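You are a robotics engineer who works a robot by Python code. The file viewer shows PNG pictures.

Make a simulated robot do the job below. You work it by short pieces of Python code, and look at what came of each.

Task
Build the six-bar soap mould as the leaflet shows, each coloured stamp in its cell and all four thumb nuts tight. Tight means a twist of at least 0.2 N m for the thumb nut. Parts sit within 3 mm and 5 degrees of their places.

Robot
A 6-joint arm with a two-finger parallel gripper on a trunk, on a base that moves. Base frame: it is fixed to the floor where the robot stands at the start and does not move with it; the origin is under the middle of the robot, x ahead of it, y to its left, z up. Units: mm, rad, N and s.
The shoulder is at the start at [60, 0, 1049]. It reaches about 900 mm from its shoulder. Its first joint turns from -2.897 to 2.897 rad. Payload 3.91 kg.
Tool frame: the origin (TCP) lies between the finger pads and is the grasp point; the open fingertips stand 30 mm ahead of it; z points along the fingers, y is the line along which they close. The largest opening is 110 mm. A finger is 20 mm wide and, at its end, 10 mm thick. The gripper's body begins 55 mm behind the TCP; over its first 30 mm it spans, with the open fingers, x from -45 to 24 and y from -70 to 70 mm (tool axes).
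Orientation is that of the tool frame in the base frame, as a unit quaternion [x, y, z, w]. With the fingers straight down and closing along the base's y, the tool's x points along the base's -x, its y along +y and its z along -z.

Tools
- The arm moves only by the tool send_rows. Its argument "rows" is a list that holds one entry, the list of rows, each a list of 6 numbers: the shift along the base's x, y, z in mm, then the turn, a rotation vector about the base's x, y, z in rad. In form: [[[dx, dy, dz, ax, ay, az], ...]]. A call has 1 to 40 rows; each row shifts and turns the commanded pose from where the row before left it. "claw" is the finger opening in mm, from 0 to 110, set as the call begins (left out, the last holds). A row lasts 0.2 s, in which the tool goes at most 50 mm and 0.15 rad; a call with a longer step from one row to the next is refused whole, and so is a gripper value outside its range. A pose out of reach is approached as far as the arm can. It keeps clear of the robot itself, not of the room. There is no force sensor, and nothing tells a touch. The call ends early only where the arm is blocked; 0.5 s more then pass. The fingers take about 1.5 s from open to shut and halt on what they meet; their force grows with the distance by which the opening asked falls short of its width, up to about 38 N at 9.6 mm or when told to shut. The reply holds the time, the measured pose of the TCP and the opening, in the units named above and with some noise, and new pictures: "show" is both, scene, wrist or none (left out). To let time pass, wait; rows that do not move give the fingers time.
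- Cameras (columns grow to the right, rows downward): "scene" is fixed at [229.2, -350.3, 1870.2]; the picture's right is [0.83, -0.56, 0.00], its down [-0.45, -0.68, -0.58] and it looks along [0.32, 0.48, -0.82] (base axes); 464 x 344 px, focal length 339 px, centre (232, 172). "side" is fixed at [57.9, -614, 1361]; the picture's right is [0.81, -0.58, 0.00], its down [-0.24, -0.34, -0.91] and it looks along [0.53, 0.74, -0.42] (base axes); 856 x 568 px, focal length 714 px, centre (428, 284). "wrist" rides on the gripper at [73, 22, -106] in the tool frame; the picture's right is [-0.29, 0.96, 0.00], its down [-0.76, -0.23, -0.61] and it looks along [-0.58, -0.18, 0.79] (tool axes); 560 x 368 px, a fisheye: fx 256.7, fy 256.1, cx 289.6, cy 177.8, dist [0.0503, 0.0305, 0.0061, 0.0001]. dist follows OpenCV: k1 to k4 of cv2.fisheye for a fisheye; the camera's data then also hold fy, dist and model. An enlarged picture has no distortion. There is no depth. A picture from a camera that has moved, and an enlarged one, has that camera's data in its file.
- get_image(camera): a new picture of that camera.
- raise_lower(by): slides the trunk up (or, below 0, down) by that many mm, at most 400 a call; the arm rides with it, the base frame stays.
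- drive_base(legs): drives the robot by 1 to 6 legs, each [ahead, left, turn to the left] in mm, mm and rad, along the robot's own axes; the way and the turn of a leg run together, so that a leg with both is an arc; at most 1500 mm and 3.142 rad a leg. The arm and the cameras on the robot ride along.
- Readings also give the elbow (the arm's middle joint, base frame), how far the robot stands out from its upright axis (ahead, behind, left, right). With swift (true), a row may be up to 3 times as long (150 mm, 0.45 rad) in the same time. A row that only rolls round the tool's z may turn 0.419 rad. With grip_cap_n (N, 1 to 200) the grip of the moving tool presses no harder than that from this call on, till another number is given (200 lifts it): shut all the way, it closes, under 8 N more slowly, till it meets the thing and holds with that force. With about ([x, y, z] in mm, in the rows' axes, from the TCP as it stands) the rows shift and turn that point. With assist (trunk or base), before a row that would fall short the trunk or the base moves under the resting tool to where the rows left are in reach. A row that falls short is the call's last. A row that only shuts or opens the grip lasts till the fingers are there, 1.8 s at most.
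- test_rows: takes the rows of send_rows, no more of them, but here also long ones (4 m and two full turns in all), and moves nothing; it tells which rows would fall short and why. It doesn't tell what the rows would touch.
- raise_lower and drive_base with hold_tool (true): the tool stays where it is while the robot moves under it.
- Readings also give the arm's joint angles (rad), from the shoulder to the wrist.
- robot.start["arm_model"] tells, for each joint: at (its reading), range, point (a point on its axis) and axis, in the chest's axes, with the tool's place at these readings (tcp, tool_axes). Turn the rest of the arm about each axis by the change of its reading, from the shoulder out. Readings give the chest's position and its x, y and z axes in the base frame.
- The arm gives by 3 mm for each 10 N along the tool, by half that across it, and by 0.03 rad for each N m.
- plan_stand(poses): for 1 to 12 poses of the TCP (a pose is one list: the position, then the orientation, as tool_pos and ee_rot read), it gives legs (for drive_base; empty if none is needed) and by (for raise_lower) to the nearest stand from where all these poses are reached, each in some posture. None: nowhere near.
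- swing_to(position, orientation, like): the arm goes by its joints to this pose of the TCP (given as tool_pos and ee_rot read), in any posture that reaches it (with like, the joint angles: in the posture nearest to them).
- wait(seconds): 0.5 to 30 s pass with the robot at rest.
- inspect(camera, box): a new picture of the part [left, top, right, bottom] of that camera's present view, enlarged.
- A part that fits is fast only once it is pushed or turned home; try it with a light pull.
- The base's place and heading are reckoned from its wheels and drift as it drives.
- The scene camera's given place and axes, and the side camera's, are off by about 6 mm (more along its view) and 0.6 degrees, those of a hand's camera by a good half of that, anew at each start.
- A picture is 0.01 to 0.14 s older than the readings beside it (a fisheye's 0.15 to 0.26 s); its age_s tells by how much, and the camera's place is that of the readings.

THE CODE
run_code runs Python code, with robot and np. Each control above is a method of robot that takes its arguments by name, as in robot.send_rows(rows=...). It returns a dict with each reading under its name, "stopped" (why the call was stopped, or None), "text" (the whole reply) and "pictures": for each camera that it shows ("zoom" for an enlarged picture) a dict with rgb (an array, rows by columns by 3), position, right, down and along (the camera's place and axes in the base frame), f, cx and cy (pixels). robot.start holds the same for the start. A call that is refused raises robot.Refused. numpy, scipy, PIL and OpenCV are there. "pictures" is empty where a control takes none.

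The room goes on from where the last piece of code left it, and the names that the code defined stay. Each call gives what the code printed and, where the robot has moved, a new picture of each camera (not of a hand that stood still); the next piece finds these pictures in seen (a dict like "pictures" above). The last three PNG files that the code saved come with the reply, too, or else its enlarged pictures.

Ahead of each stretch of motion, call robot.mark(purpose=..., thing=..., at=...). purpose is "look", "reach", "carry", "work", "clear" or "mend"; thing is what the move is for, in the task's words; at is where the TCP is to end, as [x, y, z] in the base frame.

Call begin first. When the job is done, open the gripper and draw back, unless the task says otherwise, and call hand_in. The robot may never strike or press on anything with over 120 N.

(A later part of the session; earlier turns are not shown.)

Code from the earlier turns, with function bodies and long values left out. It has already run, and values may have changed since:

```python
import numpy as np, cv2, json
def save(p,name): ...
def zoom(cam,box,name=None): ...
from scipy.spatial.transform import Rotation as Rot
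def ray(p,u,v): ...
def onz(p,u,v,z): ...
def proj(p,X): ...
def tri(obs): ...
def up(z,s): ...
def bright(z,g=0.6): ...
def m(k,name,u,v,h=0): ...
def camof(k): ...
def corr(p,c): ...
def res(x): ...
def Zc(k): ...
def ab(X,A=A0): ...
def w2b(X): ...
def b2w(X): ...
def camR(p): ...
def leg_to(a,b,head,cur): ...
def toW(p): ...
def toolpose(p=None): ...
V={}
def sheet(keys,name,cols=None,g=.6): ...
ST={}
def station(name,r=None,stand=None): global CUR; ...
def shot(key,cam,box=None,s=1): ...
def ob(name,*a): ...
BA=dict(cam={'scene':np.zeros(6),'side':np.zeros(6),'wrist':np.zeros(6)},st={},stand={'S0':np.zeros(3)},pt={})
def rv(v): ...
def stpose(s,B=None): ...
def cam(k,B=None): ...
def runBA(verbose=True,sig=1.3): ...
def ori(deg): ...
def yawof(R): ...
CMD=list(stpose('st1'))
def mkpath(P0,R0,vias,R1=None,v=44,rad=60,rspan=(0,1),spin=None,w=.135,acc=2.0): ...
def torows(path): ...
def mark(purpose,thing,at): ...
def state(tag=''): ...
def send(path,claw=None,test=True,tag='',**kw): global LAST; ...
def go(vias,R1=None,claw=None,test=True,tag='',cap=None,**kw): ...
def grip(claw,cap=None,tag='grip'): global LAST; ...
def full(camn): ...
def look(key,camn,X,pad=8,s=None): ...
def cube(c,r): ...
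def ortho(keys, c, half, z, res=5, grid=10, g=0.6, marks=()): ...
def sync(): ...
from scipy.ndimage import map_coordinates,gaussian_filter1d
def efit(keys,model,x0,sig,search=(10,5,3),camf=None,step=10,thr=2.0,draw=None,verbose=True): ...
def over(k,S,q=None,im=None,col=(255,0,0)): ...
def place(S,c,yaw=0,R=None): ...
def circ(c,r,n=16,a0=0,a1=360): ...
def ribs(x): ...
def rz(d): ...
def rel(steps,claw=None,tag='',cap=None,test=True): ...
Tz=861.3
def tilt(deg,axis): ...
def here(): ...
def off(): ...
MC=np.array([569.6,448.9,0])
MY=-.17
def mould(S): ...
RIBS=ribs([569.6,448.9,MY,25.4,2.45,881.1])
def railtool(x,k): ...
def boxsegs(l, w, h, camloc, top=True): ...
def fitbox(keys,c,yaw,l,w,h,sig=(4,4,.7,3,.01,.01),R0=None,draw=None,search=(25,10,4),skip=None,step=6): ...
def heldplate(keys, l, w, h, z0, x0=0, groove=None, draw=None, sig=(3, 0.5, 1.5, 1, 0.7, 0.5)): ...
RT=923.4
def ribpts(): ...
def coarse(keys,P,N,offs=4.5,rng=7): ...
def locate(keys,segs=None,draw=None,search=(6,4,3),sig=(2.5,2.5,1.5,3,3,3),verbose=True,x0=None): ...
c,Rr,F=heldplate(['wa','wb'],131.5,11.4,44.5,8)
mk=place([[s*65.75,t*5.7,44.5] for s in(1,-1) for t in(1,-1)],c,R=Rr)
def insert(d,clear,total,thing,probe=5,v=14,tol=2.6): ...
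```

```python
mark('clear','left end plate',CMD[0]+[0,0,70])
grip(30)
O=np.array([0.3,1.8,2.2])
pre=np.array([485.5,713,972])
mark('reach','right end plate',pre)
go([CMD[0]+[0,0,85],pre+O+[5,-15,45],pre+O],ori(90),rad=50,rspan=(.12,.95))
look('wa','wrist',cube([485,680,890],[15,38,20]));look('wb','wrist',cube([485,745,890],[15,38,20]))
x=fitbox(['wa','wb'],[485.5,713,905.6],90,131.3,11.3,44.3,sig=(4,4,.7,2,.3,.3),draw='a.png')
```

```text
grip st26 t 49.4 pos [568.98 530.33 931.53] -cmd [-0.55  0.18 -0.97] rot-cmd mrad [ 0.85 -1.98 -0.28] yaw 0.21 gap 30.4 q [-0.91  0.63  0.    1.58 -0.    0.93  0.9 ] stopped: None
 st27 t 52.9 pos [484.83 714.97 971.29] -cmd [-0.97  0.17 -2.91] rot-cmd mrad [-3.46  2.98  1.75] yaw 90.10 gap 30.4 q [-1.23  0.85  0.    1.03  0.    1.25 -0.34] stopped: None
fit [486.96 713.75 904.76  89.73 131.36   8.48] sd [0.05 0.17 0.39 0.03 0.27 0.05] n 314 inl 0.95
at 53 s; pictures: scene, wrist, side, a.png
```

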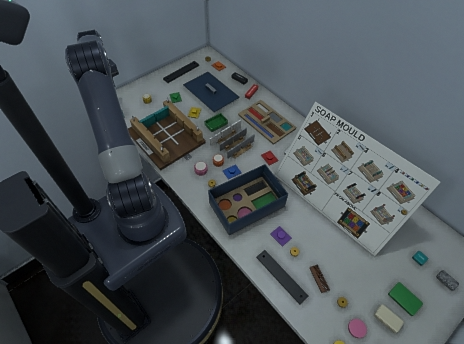

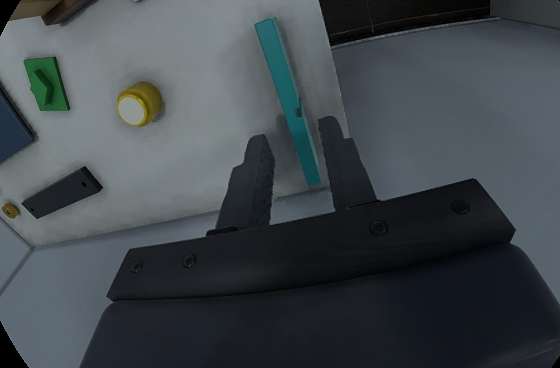

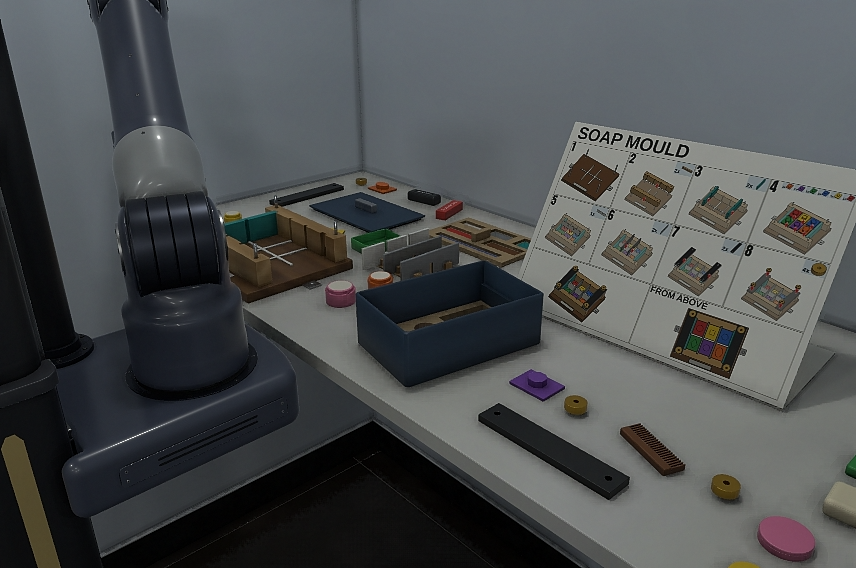

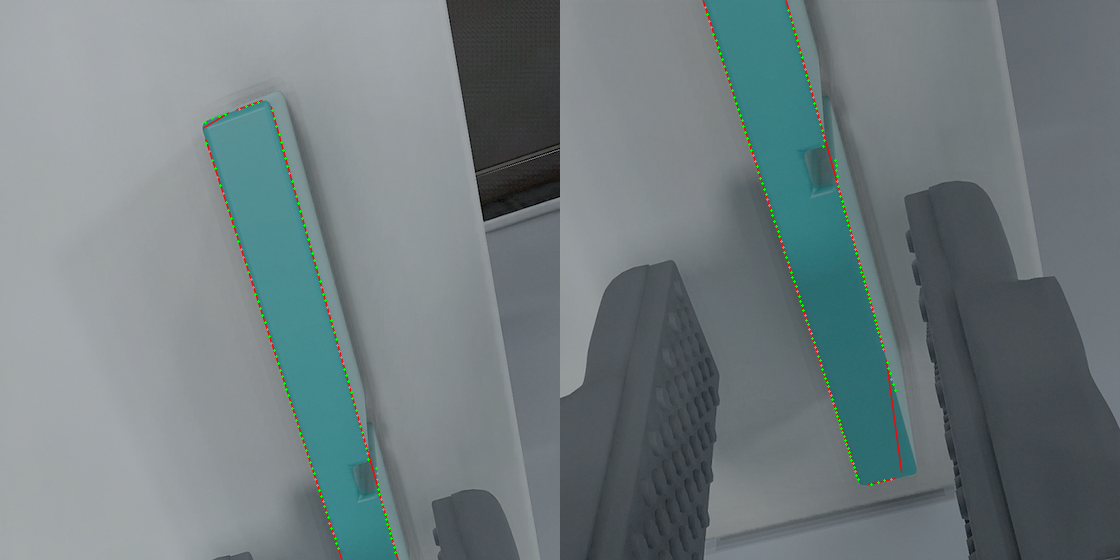

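```python
g=np.array([485.5,713.5,913]);o=off()
mark('reach','right end plate',g)
go([g+o+[0,0,35],g+o],ori(89.8),claw=28,v=25,rad=20)
def tealcheck(c):
    z=full('wrist');u=proj(cam(z),c).round().astype(int);return [z['rgb'][v,u_].tolist() for u_,v in u]
col=tealcheck([[485.5,713.5-55,905.5],[485.5,713.5-72,905.5],[485.5,713.5+25,905.5]]);print(col)
if col[0][1]>col[0][0]+25 and col[1][1]<col[1][0]+15:
    grip(0)
    hov=mould([[-.6,-79.2,982]])[0]
    mark('carry','right end plate',hov)
    go([CMD[0]+[0,0,112],hov+O+[0,25,45],hov+O],ori(MY),rad=45,rspan=(.2,.8))
    shot('wa','wrist',[200,0,340,130]);shot('wb','wrist',[235,90,375,220]);shot('wc','wrist',[290,0,450,140]);shot('wd','wrist',[330,70,490,200])
    locate(['wc'])
    c,Rr,F=heldplate(['wa','wb'],131.5,11.4,44.5,8,draw='b.png')
    mk=place([[s*65.75,t*5.7,44.5] for s in(1,-1) for t in(1,-1)],c,R=Rr)
    sheet([ortho(['wa','wb','wc','wd'],[570,430],[95,100],RT,res=4.5,marks=mk,g=.5)],'a.png')
```

```text
st28 t 54.1 pos [486.3  712.12 913.06] -cmd [-0.17 -1.22 -2.84] rot-cmd mrad [-3.89  3.04  4.56] yaw 90.06 gap 27.9 q [-1.23  0.93  0.    1.09  0.    1.12 -0.35] stopped: None
[[29, 89, 94], [110, 119, 120], [12, 50, 54]]
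grip st29 t 54.9 pos [485.17 712.01 912.95] -cmd [-1.3  -1.33 -2.96] rot-cmd mrad [-5.11  4.41 -3.4 ] yaw 89.61 gap 11.4 q [-1.23  0.93  0.    1.09  0.    1.13 -0.34] stopped: None
 st30 t 59.0 pos [568.4  371.57 980.19] -cmd [-0.67  0.07 -4.01] rot-cmd mrad [ 7.25  3.28 -0.19] yaw -0.18 gap 11.4 q [-0.6   0.29  0.    1.9   0.01  0.95  0.6 ] stopped: None
fit [ 0.54 -1.03  2.25  0.17  1.6   0.29] sd [0.34 0.23 0.42 2.45 2.47 0.94] n 246 inl 0.97
located st30 [568.94 370.53 982.44] yaw -0.16 axis [-4.88  7.43] cmd-true [0.13 0.97 1.76]
fit [-1.11  0.09  7.87  0.06  0.06 11.39] sd [0.11 0.2  1.26 0.07 0.14 0.17] n 250 inl 0.98
bottom ends [503.99 371.27 930.46] [635.49 370.76 929.67] mid [569.74 371.01 930.06] yaw -0.22
at 59 s; pictures: scene, wrist, side, b.png, a.png
```

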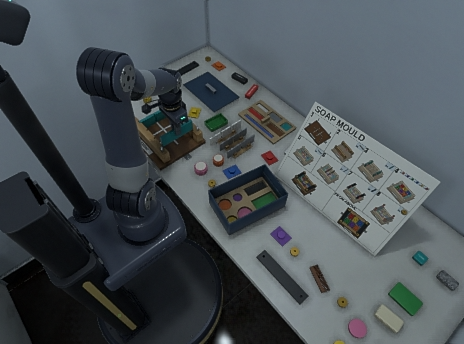

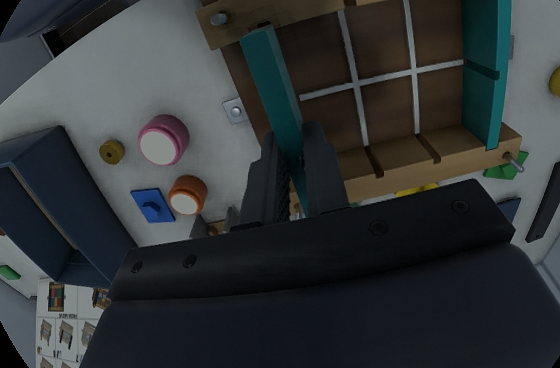

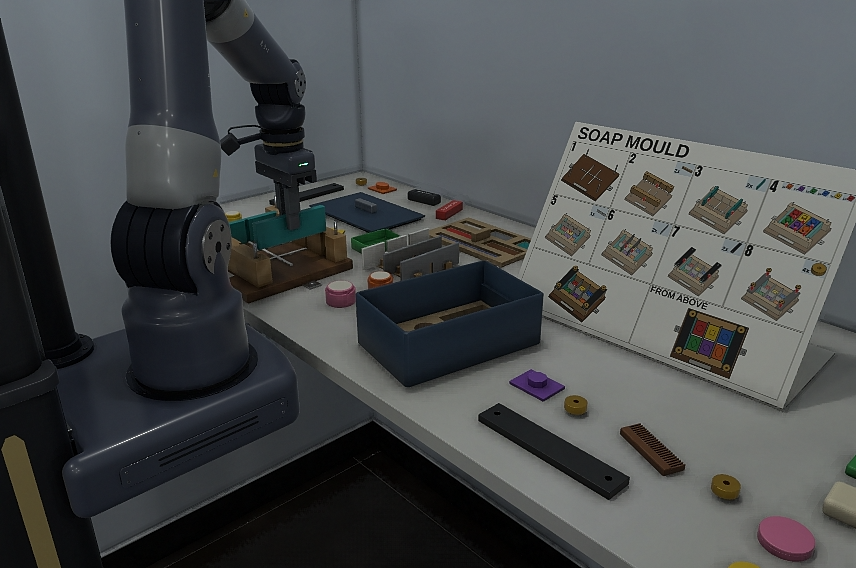

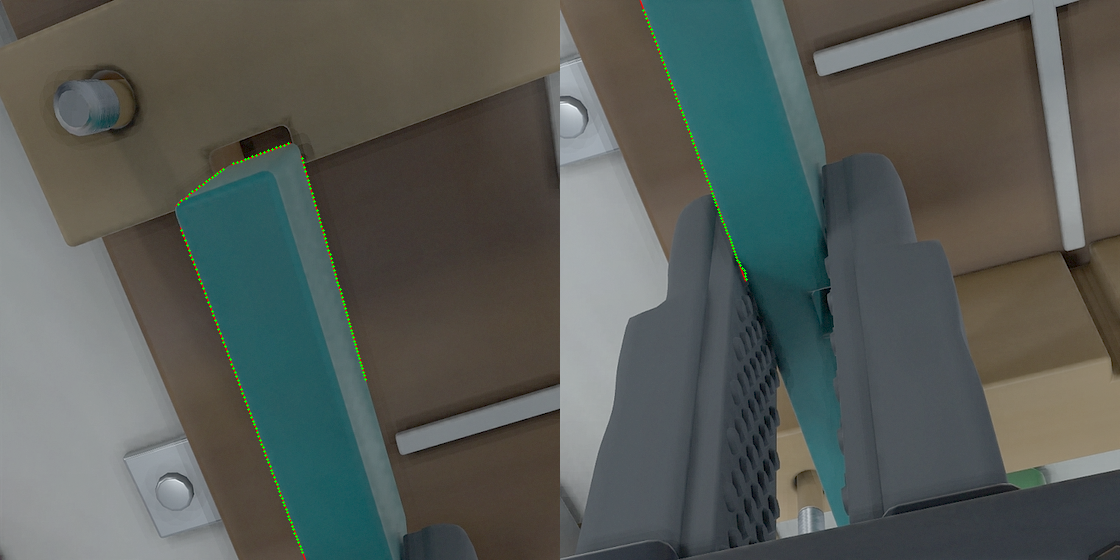

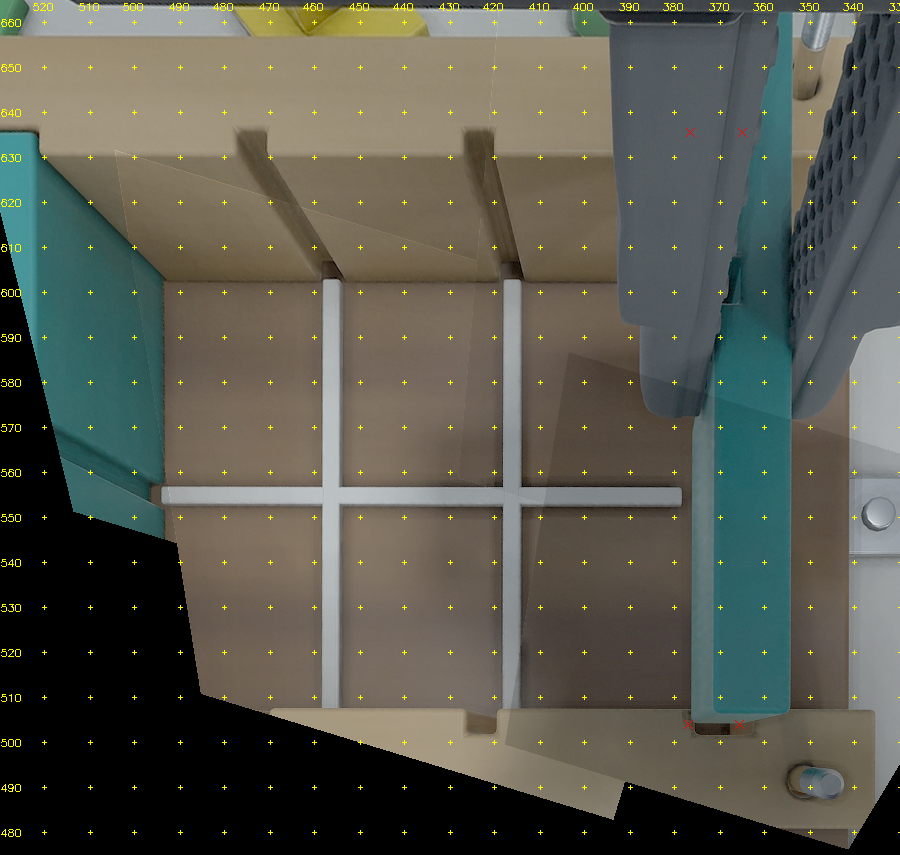

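```python
insert((-.7,-1.9,.45),6.7,51,'right end plate')
look('da','side',cube([570,369,905],[70,15,25]));sheet(['da'],'a.png')
```

```text
st31 t 60.2 pos [568.51 369.26 970.2 ] -cmd [ 0.15 -0.34 -2.3 ] rot-cmd mrad [12.1   3.82 -3.55] yaw 0.08 gap 11.4 q [-0.59  0.31  0.    1.92  0.01  0.91  0.58] stopped: None
sank 10.0 of 11.7
 st32 t 61.5 pos [568.38 368.67 930.6 ] -cmd [ 0.01 -0.93 -2.6 ] rot-cmd mrad [ 6.9   3.73 -4.58] yaw 0.02 gap 11.4 q [-0.59  0.4   0.    1.96  0.01  0.78  0.58] stopped: None
total sank 49.6 of 51.0
at 62 s; pictures: scene, wrist, side, a.png
```

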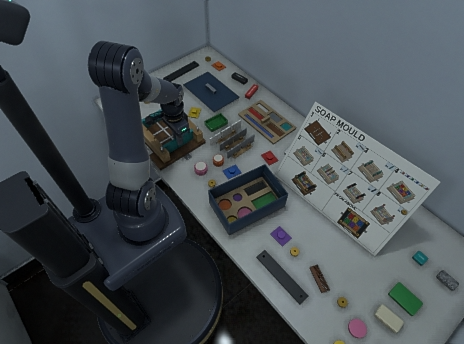

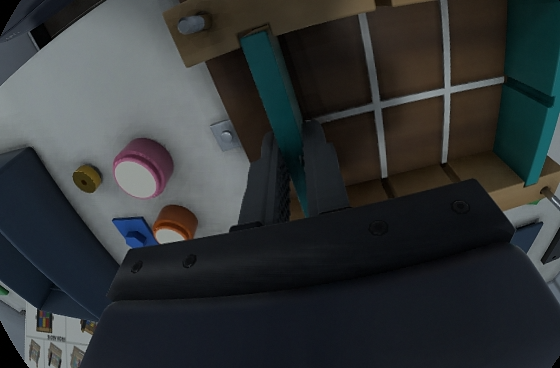

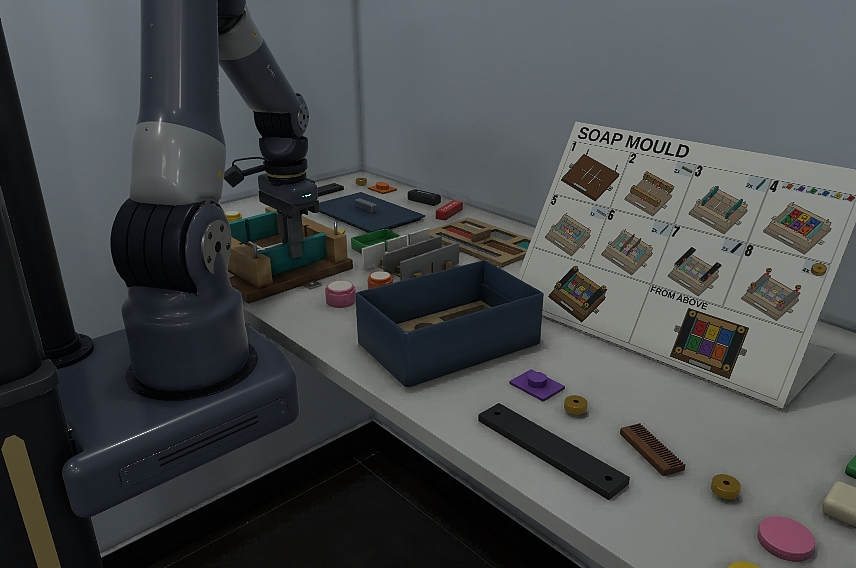

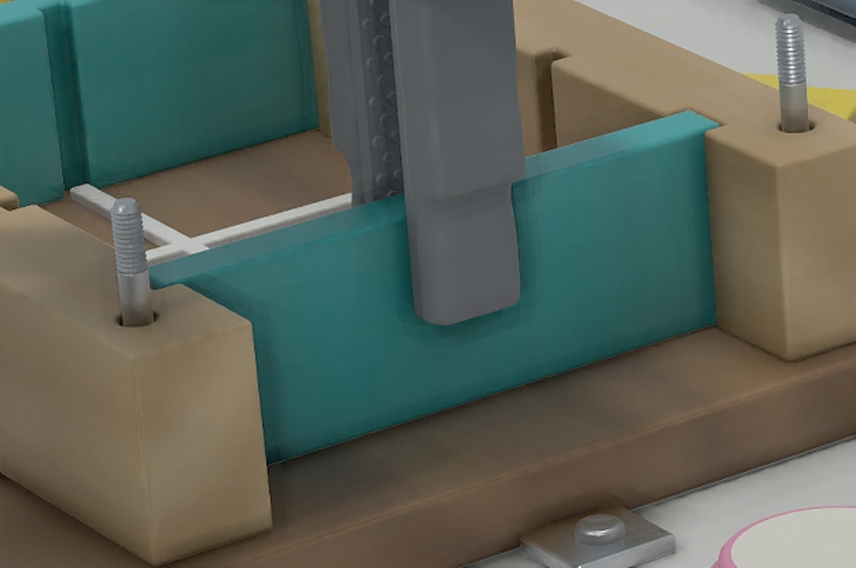

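```python
def toolortho(k,xt,res=8):
    P,R=stpose(V[k]['st']);Y=np.arange(-35,35,1/res);Zz=np.arange(-30,35,1/res)
    G=np.stack([np.full((len(Zz),len(Y)),xt),*np.meshgrid(Y,Zz)],-1);uv=proj(cam(k),P+R.apply(G.reshape(-1,3))).reshape(len(Zz),len(Y),2).astype(np.float32)
    im=cv2.remap(bright(V[k],.45)['rgb'],uv[...,0],uv[...,1],cv2.INTER_CUBIC)
    for y in range(-30,35,5):
        cv2.putText(im,str(y),(int((y+35)*res)-8,10),0,.35,(255,255,0))
        for z in range(-25,35,5):cv2.drawMarker(im,(int((y+35)*res),int((z+30)*res)),(255,255,0),0,4);cv2.putText(im,str(z),(0,int((z+30)*res)+4),0,.35,(255,255,0))
    return im
sheet([toolortho('wb',9.)],'a.png')
zs=Tz+14
sheet([ortho(['w1b'],[650,157],[42,42],zs,res=4),ortho(['w2d','w1c'],[607,-136],[42,42],zs,res=4),ortho(['s3'],[797,113],[42,42],zs,res=4),
 ortho(['w9c','s2'][1:],[724,487],[42,42],zs,res=4),ortho(['s1'],[716,607],[42,42],zs,res=4),ortho(['s2'],[988,648],[42,42],zs,res=4)],'b.png',cols=3)
```

```text
at 62 s; pictures: a.png, b.png
```

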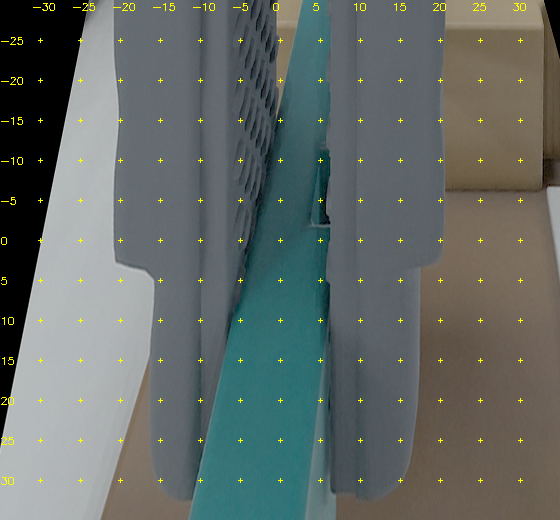

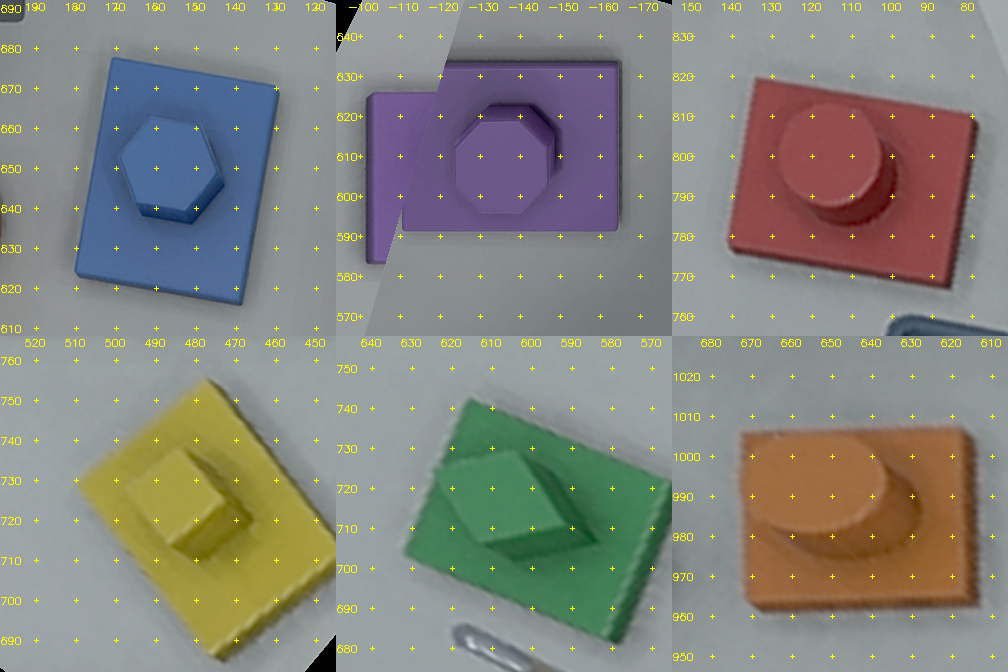

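```python
mark('clear','right end plate',CMD[0]+[0,0,70])
grip(30)
O=np.array([0.2,1.0,2.4])
pre=np.array([651,157,940])
mark('reach','blue stamp',pre)
go([CMD[0]+[0,0,80],pre+O+[-10,30,65],pre+O],ori(-99.7),claw=38,rad=50,rspan=(.12,.95))
SL,SW=55.6,42.6
def poly(P): return [(P[i],P[(i+1)%len(P)]) for i in range(len(P))]
def ngon(n,r,ph,z=10): t=np.radians(ph+360*np.arange(n)/n);return np.stack([r*np.cos(t),r*np.sin(t),0*t+z],1)
BOSS={'blue':ngon(6,13,30),'purple':ngon(8,13,22.5),'red':ngon(20,13,0),'yellow':ngon(4,12.4,45),'green':ngon(4,1,0)*[17,12,1],'orange':ngon(24,1,0)*[18,12.5,1]}
def fitstamp(key,c,yaw,draw='a.png',sig=(4,4,1.5,4,.01,.01)):
    look(key,'wrist',cube([c[0],c[1],Tz+7],[36,36,7]),pad=2)
    return fitbox([key],[c[0],c[1],Tz+4],yaw,SL,SW,3.7,sig=sig,draw=draw,search=(30,14,5,3))
x=fitstamp('wa',[651,157],-9.7,sig=(4,4,.5,4,1,1))
sheet([ortho(['wa'],x[:2],[40,40],x[2],res=6),ortho(['wa'],x[:2],[40,40],x[2]+10,res=6)],'b.png')
```

```text
grip st33 t 62.3 pos [567.84 367.34 931.05] -cmd [-0.53 -2.26 -2.15] rot-cmd mrad [ 2.25 -1.37 -5.7 ] yaw -0.05 gap 30.0 q [-0.6   0.4   0.    1.96  0.    0.78  0.6 ] stopped: None
 st34 t 66.3 pos [650.91 156.28 939.4 ] -cmd [-0.29 -1.72 -3.  ] rot-cmd mrad [-0.74 -0.82 -4.08] yaw -99.93 gap 38.3 q [0.07 0.43 0.   1.87 0.   0.84 1.67] stopped: None
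fit [652.19 158.65 865.3   -9.79  56.05  42.22] sd [0.09 0.18 0.49 0.14 0.17 0.15] n 142 inl 0.84
at 66 s; pictures: scene, wrist, side, a.png, b.png
```

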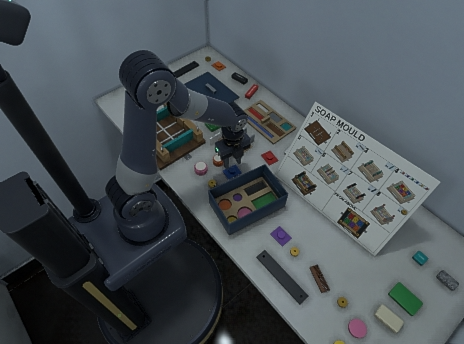

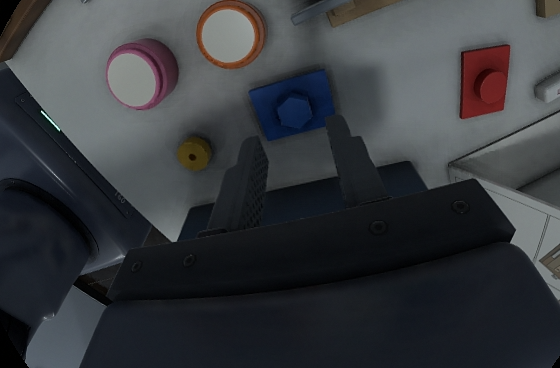

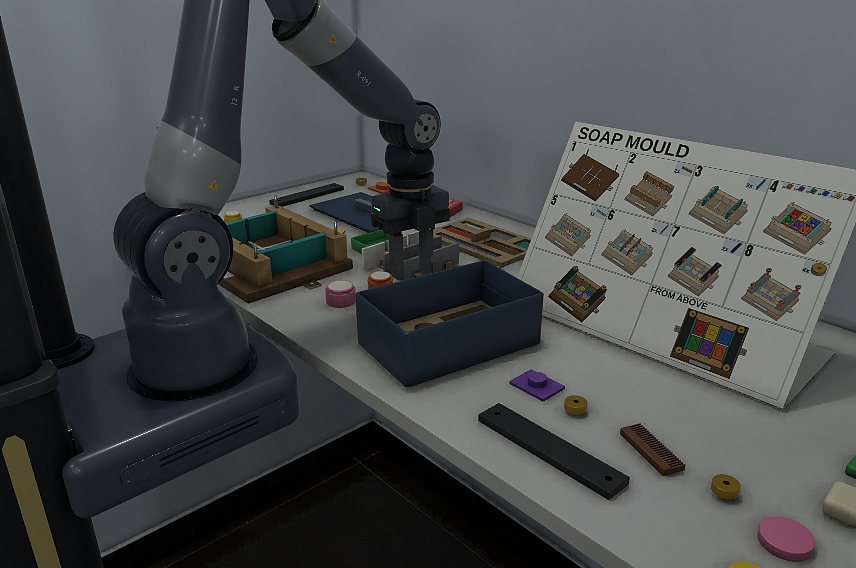

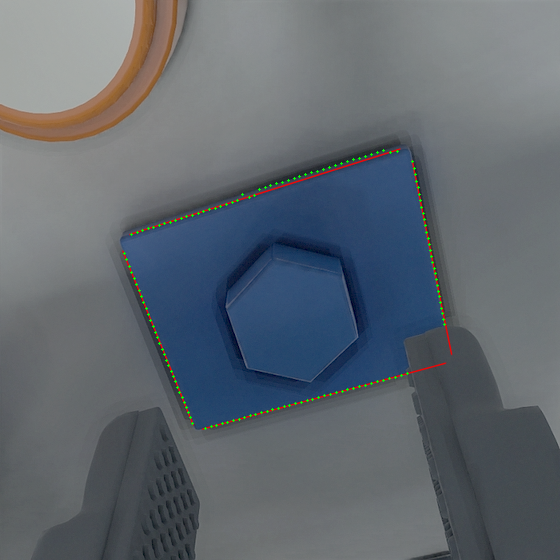

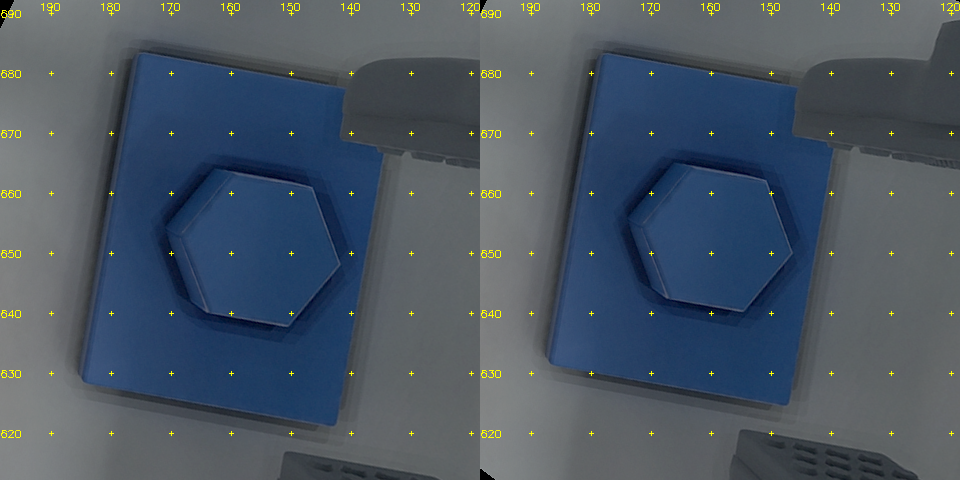

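```python
SL,SW=56,42.3
COL={'blue':lambda r,g,b:b>r*1.6 and b>g*1.25,'red':lambda r,g,b:r>g*2,'purple':lambda r,g,b:b>g*1.4 and r>g*1.1,'yellow':lambda r,g,b:r>b*2 and g>b*1.8,'green':lambda r,g,b:g>r*1.5 and g>b*1.3,'orange':lambda r,g,b:r>g*1.5 and r>b*2.5}
def stillthere(name,x):
    z=full('wrist');q=cam(z);P,R=here()
    pts=place([[s*24,t*17.5,0] for s in(1,-1) for t in(1,-1)],x[:3],x[3]);pts=pts[np.argsort(-(pts-P)@R.apply([1,0,0]))[:2]]
    u=proj(q,pts).round().astype(int);c=[z['rgb'][v,w].astype(float) for w,v in u];ok=all(COL[name](*k) for k in c);print('there',ok,c);return ok
def pickstamp(name,x,R,claw,dz=31.7):
    g=np.array([x[0],x[1],x[2]+dz]);o=off();mark('reach',name+' stamp',g)
    go([g+o-R.apply([0,0,22]),g+o],R,claw=claw,v=18,rad=12)
    if not stillthere(name,x):return False
    grip(0);return True
def heldstamp(key,x0,draw='b.png',sig=(2,1,1.2,2,1.5,1.5),Rin=None):
    # x0: top centre of the plate in the tool frame; Rin: stamp axes (long axis x, z up) in the tool frame
    P,R=stpose(V[key]['st']);Rin=Rin or Rot.from_matrix([[0,1,0],[1,0,0],[0,0,-1]])
    def pose(x): return P+R.apply(x[:3]),R*Rin*Rot.from_euler('zyx',x[3:],degrees=True)
    c0,R0=pose(np.r_[x0,0,0,0]);q=cam(key);S0=boxsegs(SL,SW,3.7,R0.inv().apply(q['position']-c0))
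    S=[]
    for a,b in S0:
        t=np.linspace(0,1,15)
        for i in range(14):
            m=c0+R0.apply(a+(b-a)*(t[i]+t[i+1])/2)
            if not hidden(q,m,P,R,ST[V[key]['st']]['gap']):S.append((a+(b-a)*t[i],a+(b-a)*t[i+1]))
    x=efit([key],lambda x,k:place(S,pose(x)[0],R=pose(x)[1]),np.r_[x0,0,0,0],sig,search=(16,7,3),step=5,draw=draw)
    c,Rr=pose(x);bot=c+Rr.apply([0,0,-4]);d=Rr.apply([1,0,0]);yw=(np.degrees(np.arctan2(d[1],d[0]))+90)%180-90
    print('stamp bottom centre',bot,'yaw %.2f'%yw,'normal',Rr.apply([0,0,1])*57.3);return bot,yw,Rr
def hidden(q,X,P,R,gap,m=1.5):
    a=R.inv().apply(q['position']-P);b=R.inv().apply(X-P);L=a+(b-a)*np.linspace(.15,.995,170)[:,None];y=abs(L[:,1])-gap/2
    f=(abs(L[:,0])<10+m)&(y>-m)&(((y<11+m)&(L[:,2]<30+m))|((y<15+m)&(L[:,2]<3+m)))
    body=(L[:,2]<-55+m)&(abs(L[:,0])<23+m)&(abs(L[:,1])<55)
    return bool((f|body).any())
CELL={n:mould([[i,j,879.2]])[0] for n,i,j in[('red',31.7,50.6),('yellow',31.7,0),('blue',31.7,-50.8),('green',-32.1,50.6),('purple',-32.1,0),('orange',-32.1,-50.8)]}
if pickstamp('blue',x,ori(x[3]-90),34):
    hov=CELL['blue']+[-2,2,8+35.7];mark('carry','blue stamp',hov)
    go([CMD[0]+[0,0,110],hov+O+[-4,4,90],hov+O+[-4,4,14],hov+O],ori(-90+MY),rad=45,rspan=(.15,.65),v=40)
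    shot('wa','wrist',[205,50,375,200]);shot('wb','wrist',[150,0,320,130])
    sheet(['wa','wb'],'a.png',g=.5)
```

```text
st35 t 67.6 pos [653.58 158.67 897.67] -cmd [ 1.1  -1.69 -2.32] rot-cmd mrad [-1.69  1.41 -2.25] yaw -99.92 gap 34.0 q [ 0.07  0.54  0.    1.89 -0.    0.71  1.68] stopped: None
there True [array([11., 27., 60.]), array([17., 32., 64.])]
grip st36 t 68.4 pos [653.41 158.27 897.44] -cmd [ 0.93 -2.09 -2.55] rot-cmd mrad [-2.42  2.5  -2.25] yaw -99.92 gap 21.2 q [ 0.07  0.54  0.    1.89 -0.    0.71  1.68] stopped: None
 st37 t 71.4 pos [597.37 397.88 920.68] -cmd [-1.98 -3.13 -4.62] rot-cmd mrad [-0.18 -4.09 -5.08] yaw -90.46 gap 21.2 q [-0.62  0.5   0.    1.84 -0.    0.8   2.2 ] stopped: None
at 71 s; pictures: scene, wrist, side, a.png
```

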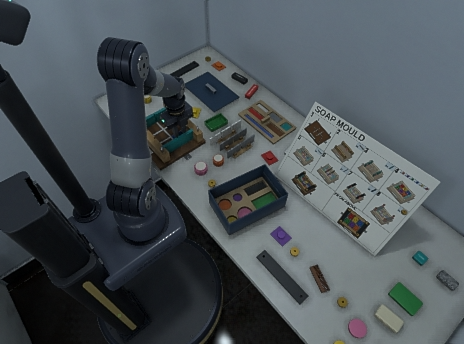

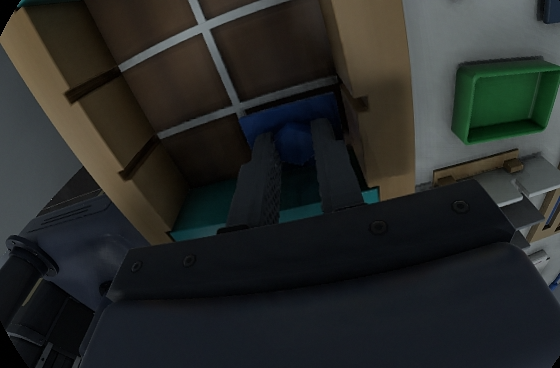

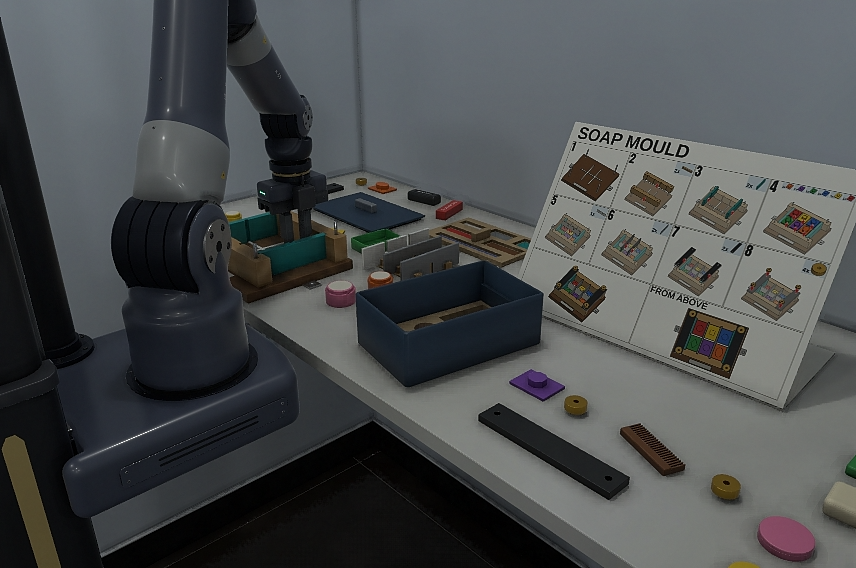

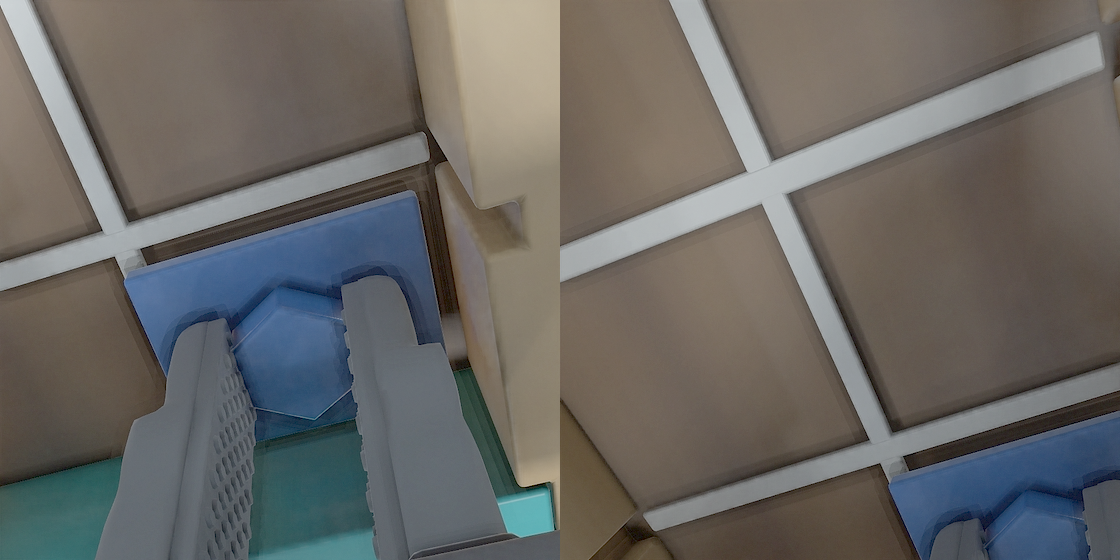

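```python
locate(['wa','wb'])
bot,yw,Rr=heldstamp('wa',[0,0,32]);print(CELL['blue']-bot)
```

```text
fit [-0.   -0.01  3.29  0.63 -1.36  1.12] sd [0.11 0.11 0.13 2.44 2.21 0.56] n 389 inl 0.75
located st37 [597.37 397.87 923.97] yaw -90.40 axis [5.45 0.44] cmd-true [1.98 3.13 1.33]
fit [ 0.49  0.15 31.6  -0.16 -0.15 -1.98] sd [0.14 0.06 0.32 0.32 0.98 0.43] n 95 inl 0.99
stamp bottom centre [597.72 398.24 888.37] yaw -0.55 normal [-0.45  1.96 57.26]
[ 3.43 -0.24 -9.17]
at 71 s; pictures: b.png
```

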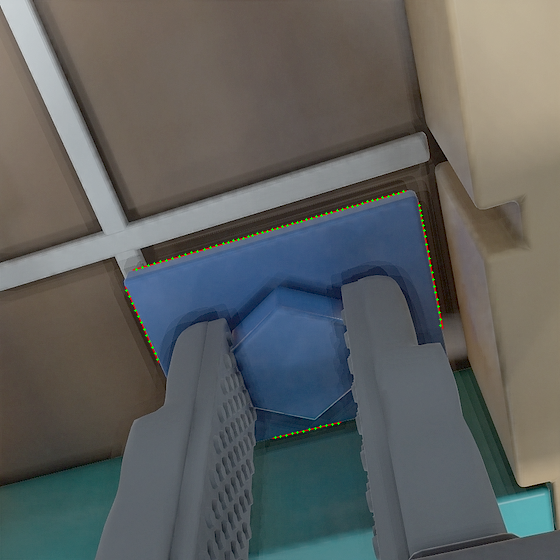

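```python
def setstamp(name,bot,yw,extra=.5,goal=None):
    d=(CELL[name] if goal is None else np.array(goal))-bot;mark('carry',name+' stamp',here()[0]+d);h=-d[2]+extra
    rel([[d[0]*.7,d[1]*.7,-h*.15,(MY-yw)*.7],[d[0]*.3,d[1]*.3,-h*.3,(MY-yw)*.3],[0,0,-h*.33],[0,0,-h*.22]])
def checkstamp(name,x0=(0,0,32),Rin=None):
    shot('wa','wrist',[205,50,375,200]);shot('wb','wrist',[150,0,320,130]);shot('wc','wrist',[260,0,430,130])
    locate(['wa','wb','wc'],segs=visribs('wa'));bot,yw,Rr=heldstamp('wa',x0,Rin=Rin);print('to goal',CELL[name]-bot);return bot,yw
PLACED=[]
def visribs(key,extra=None):
    q=cam(key);P,R=stpose(V[key]['st']);gap=ST[V[key]['st']]['gap'];out=[]
    for a,b in RIBS:
        t=np.linspace(0,1,7)
        for i in range(6):
            m=a+(b-a)*(t[i]+t[i+1])/2;L=m+(q['position']-m)*np.linspace(0,1,120)[:,None];l=L-MC
            if hidden(q,m,P,R,gap,3):continue
            if ((L[:,2]<RT+1)&((abs(l[:,0])>60.5)|(abs(l[:,1])>73))&(abs(l[:,0])<88)&(abs(l[:,1])<np.where(abs(l[:,0])>60,114,86))).any():continue
            T_=R.inv().apply(L-P)
            if HOLD[0] and ((abs(T_[:,0])<HOLD[0][0]+3)&(abs(T_[:,1])<HOLD[0][1]+3)&(T_[:,2]>HOLD[0][2])&(T_[:,2]<HOLD[0][3])).any():continue
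            out.append((a+(b-a)*t[i],a+(b-a)*t[i+1]))
    return np.array(out)
HOLD=[(21.2,28,30,37)]
setstamp('blue',bot,yw)
bot,yw=checkstamp('blue')
```

```text
st38 t 72.3 pos [602.56 399.22 915.3 ] -cmd [-0.21 -1.55 -0.33] rot-cmd mrad [-2.05 -1.06  0.66] yaw -89.75 gap 21.2 q [-0.62  0.53  0.    1.83  0.    0.79  2.19] stopped: None
fit [-0.45 -1.97  2.98  2.69 -5.1  -1.65] sd [0.12 0.09 0.14 2.26 2.39 0.58] n 339 inl 0.84
located st38 [602.11 397.25 918.28] yaw -89.84 axis [6.16 0.62] cmd-true [ 0.67  3.52 -2.65]
fit [ 2.7   0.4  31.55 -0.25 -0.03  0.2 ] sd [0.13 0.06 0.32 0.32 0.94 0.51] n 94 inl 0.93
stamp bottom centre [602.73 399.99 882.74] yaw -0.10 normal [-0.38 -0.23 57.3 ]
to goal [-1.58 -1.98 -3.54]
at 72 s; pictures: scene, wrist, side, b.png
```

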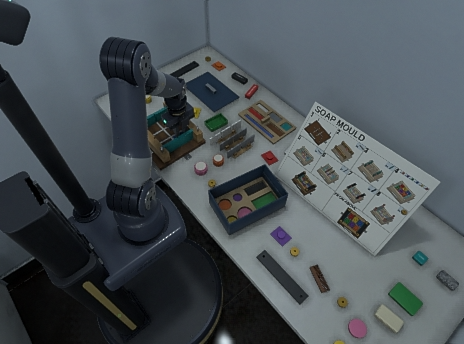

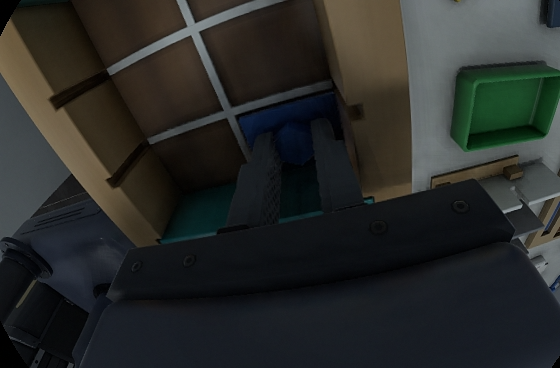

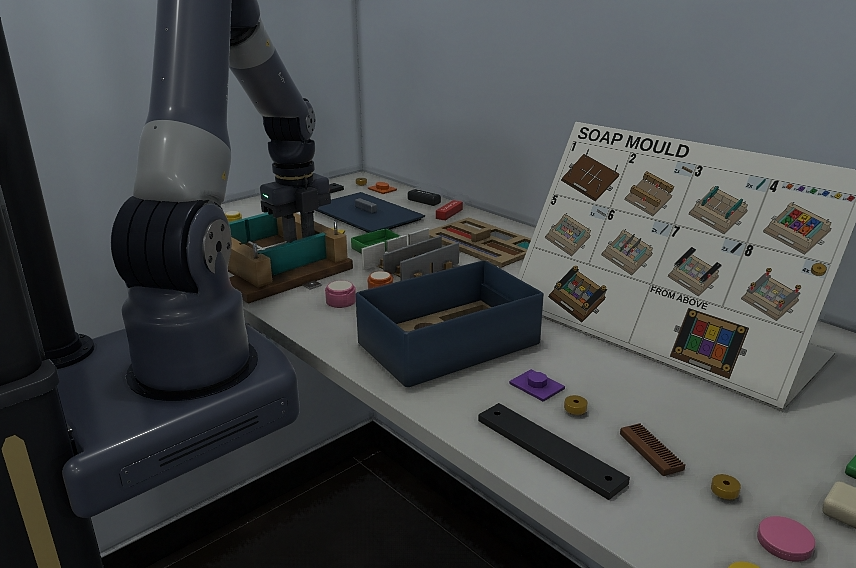

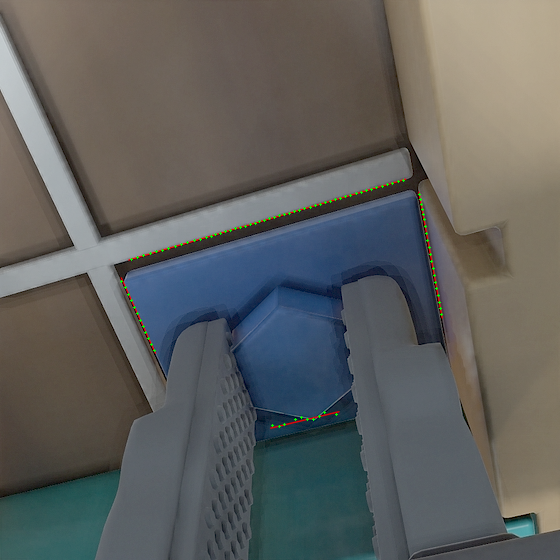

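```python
def ribsil(q):
    l=rz(-MY).apply(q['position']-MC);S=[];hw=2.42;hp=25.4
    for s in(-1,1):
        for e in(-1,1):
            y=s*hp+e*hw;z=879.3 if (l[1]-y)*e>0 else 880.9
            for l0,l1 in((-58,-5),(5,58)):S.append([(l0,y,z),(l1,y,z)])
        z=879.3 if (l[0]-s*hw)*s>0 else 880.9
        for l0,l1 in((-70,-30),(-20,20),(30,70)):S.append([(s*hw,l0,z),(s*hw,l1,z)])
    return mould(S)
def visribs(key):
    q=cam(key);P,R=stpose(V[key]['st']);gap=ST[V[key]['st']]['gap'];out=[]
    for a,b in ribsil(q):
        t=np.linspace(0,1,7)
        for i in range(6):
            m=a+(b-a)*(t[i]+t[i+1])/2;L=m+(q['position']-m)*np.linspace(0,1,160)[:,None];l=L-MC
            if hidden(q,m,P,R,gap,3):continue
            if ((L[:,2]<RT+1)&((abs(l[:,0])>60.5)|(abs(l[:,1])>73))&(abs(l[:,0])<88)&(abs(l[:,1])<np.where(abs(l[:,0])>60,114,86))).any():continue
            T_=R.inv().apply(L-P)
            if HOLD[0] and ((abs(T_[:,0])<HOLD[0][0]+3)&(abs(T_[:,1])<HOLD[0][1]+3)&(T_[:,2]>HOLD[0][2])&(T_[:,2]<HOLD[0][3])).any():continue
            out.append((a+(b-a)*t[i],a+(b-a)*t[i+1]))
    return np.array(out)
locate(['wa','wb','wc'],segs=visribs('wa'),draw='a.png')
```

```text
fit [-0.78 -1.87  1.52  1.13 -3.3  -1.69] sd [0.1  0.09 0.13 2.32 2.21 0.56] n 341 inl 0.87
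located st38 [601.78 397.35 916.82] yaw -89.85 axis [ 4.36 -0.93] cmd-true [ 0.99  3.42 -1.19]
at 72 s; pictures: a.png
```

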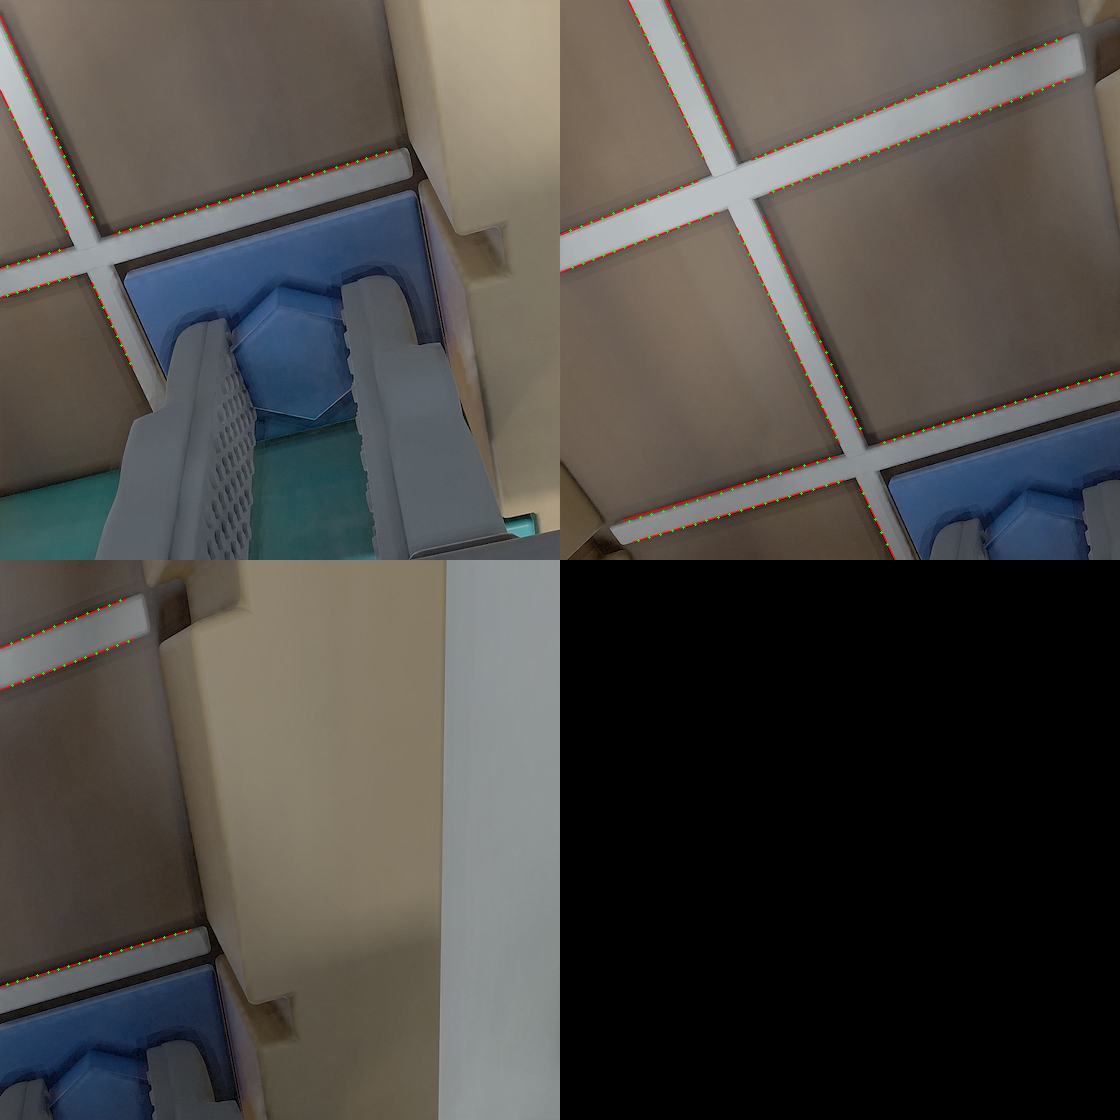

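```python
def leave(thing,claw,nextthing,pre,R1,claw2,upto=1000,via=None,side=(0,0),spin=None):
    mark('clear',thing,[CMD[0][0],CMD[0][1],upto])
    grip(claw)
    mark('reach',nextthing,pre)
    top=np.array([CMD[0][0]+side[0],CMD[0][1]+side[1],upto+20]);d=top-pre;d[2]=0;d=d/np.linalg.norm(d)*18
    go([top]+([] if via is None else via)+[pre+O+d+[0,0,max(45,upto+5-pre[2])],pre+O],R1,rad=45,rspan=(.2,.92),spin=spin)
O=np.array([0.5,2.0,2.9])
leave('blue stamp',25.5,'red stamp',np.array([801,116,940.]),ori(-9),38,side=(-2,0))
x=fitstamp('wa',[801,116],81)
look('sa','scene',cube([570,449,890],[75,100,10]));sheet(['sa'],'c.png')
```

```text
grip st39 t 72.9 pos [602.6  398.94 913.27] -cmd [-0.17 -1.83 -2.36] rot-cmd mrad [-2.26 -0.83  0.64] yaw -89.75 gap 25.4 q [-0.62  0.53  0.    1.83 -0.    0.78  2.19] stopped: None
 st40 t 77.3 pos [800.4  117.77 941.63] -cmd [-1.1  -0.23 -1.27] rot-cmd mrad [ 4.99 -2.71 -2.76] yaw -9.16 gap 25.4 q [0.13 0.75 0.   1.32 0.   1.06 0.03] stopped: None
fit [801.31 117.77 865.55  80.25  56.    42.3 ] sd [0.08 0.05 0.21 0.12 0.01 0.01] n 134 inl 0.99
at 77 s; pictures: scene, wrist, side, a.png, c.png
```

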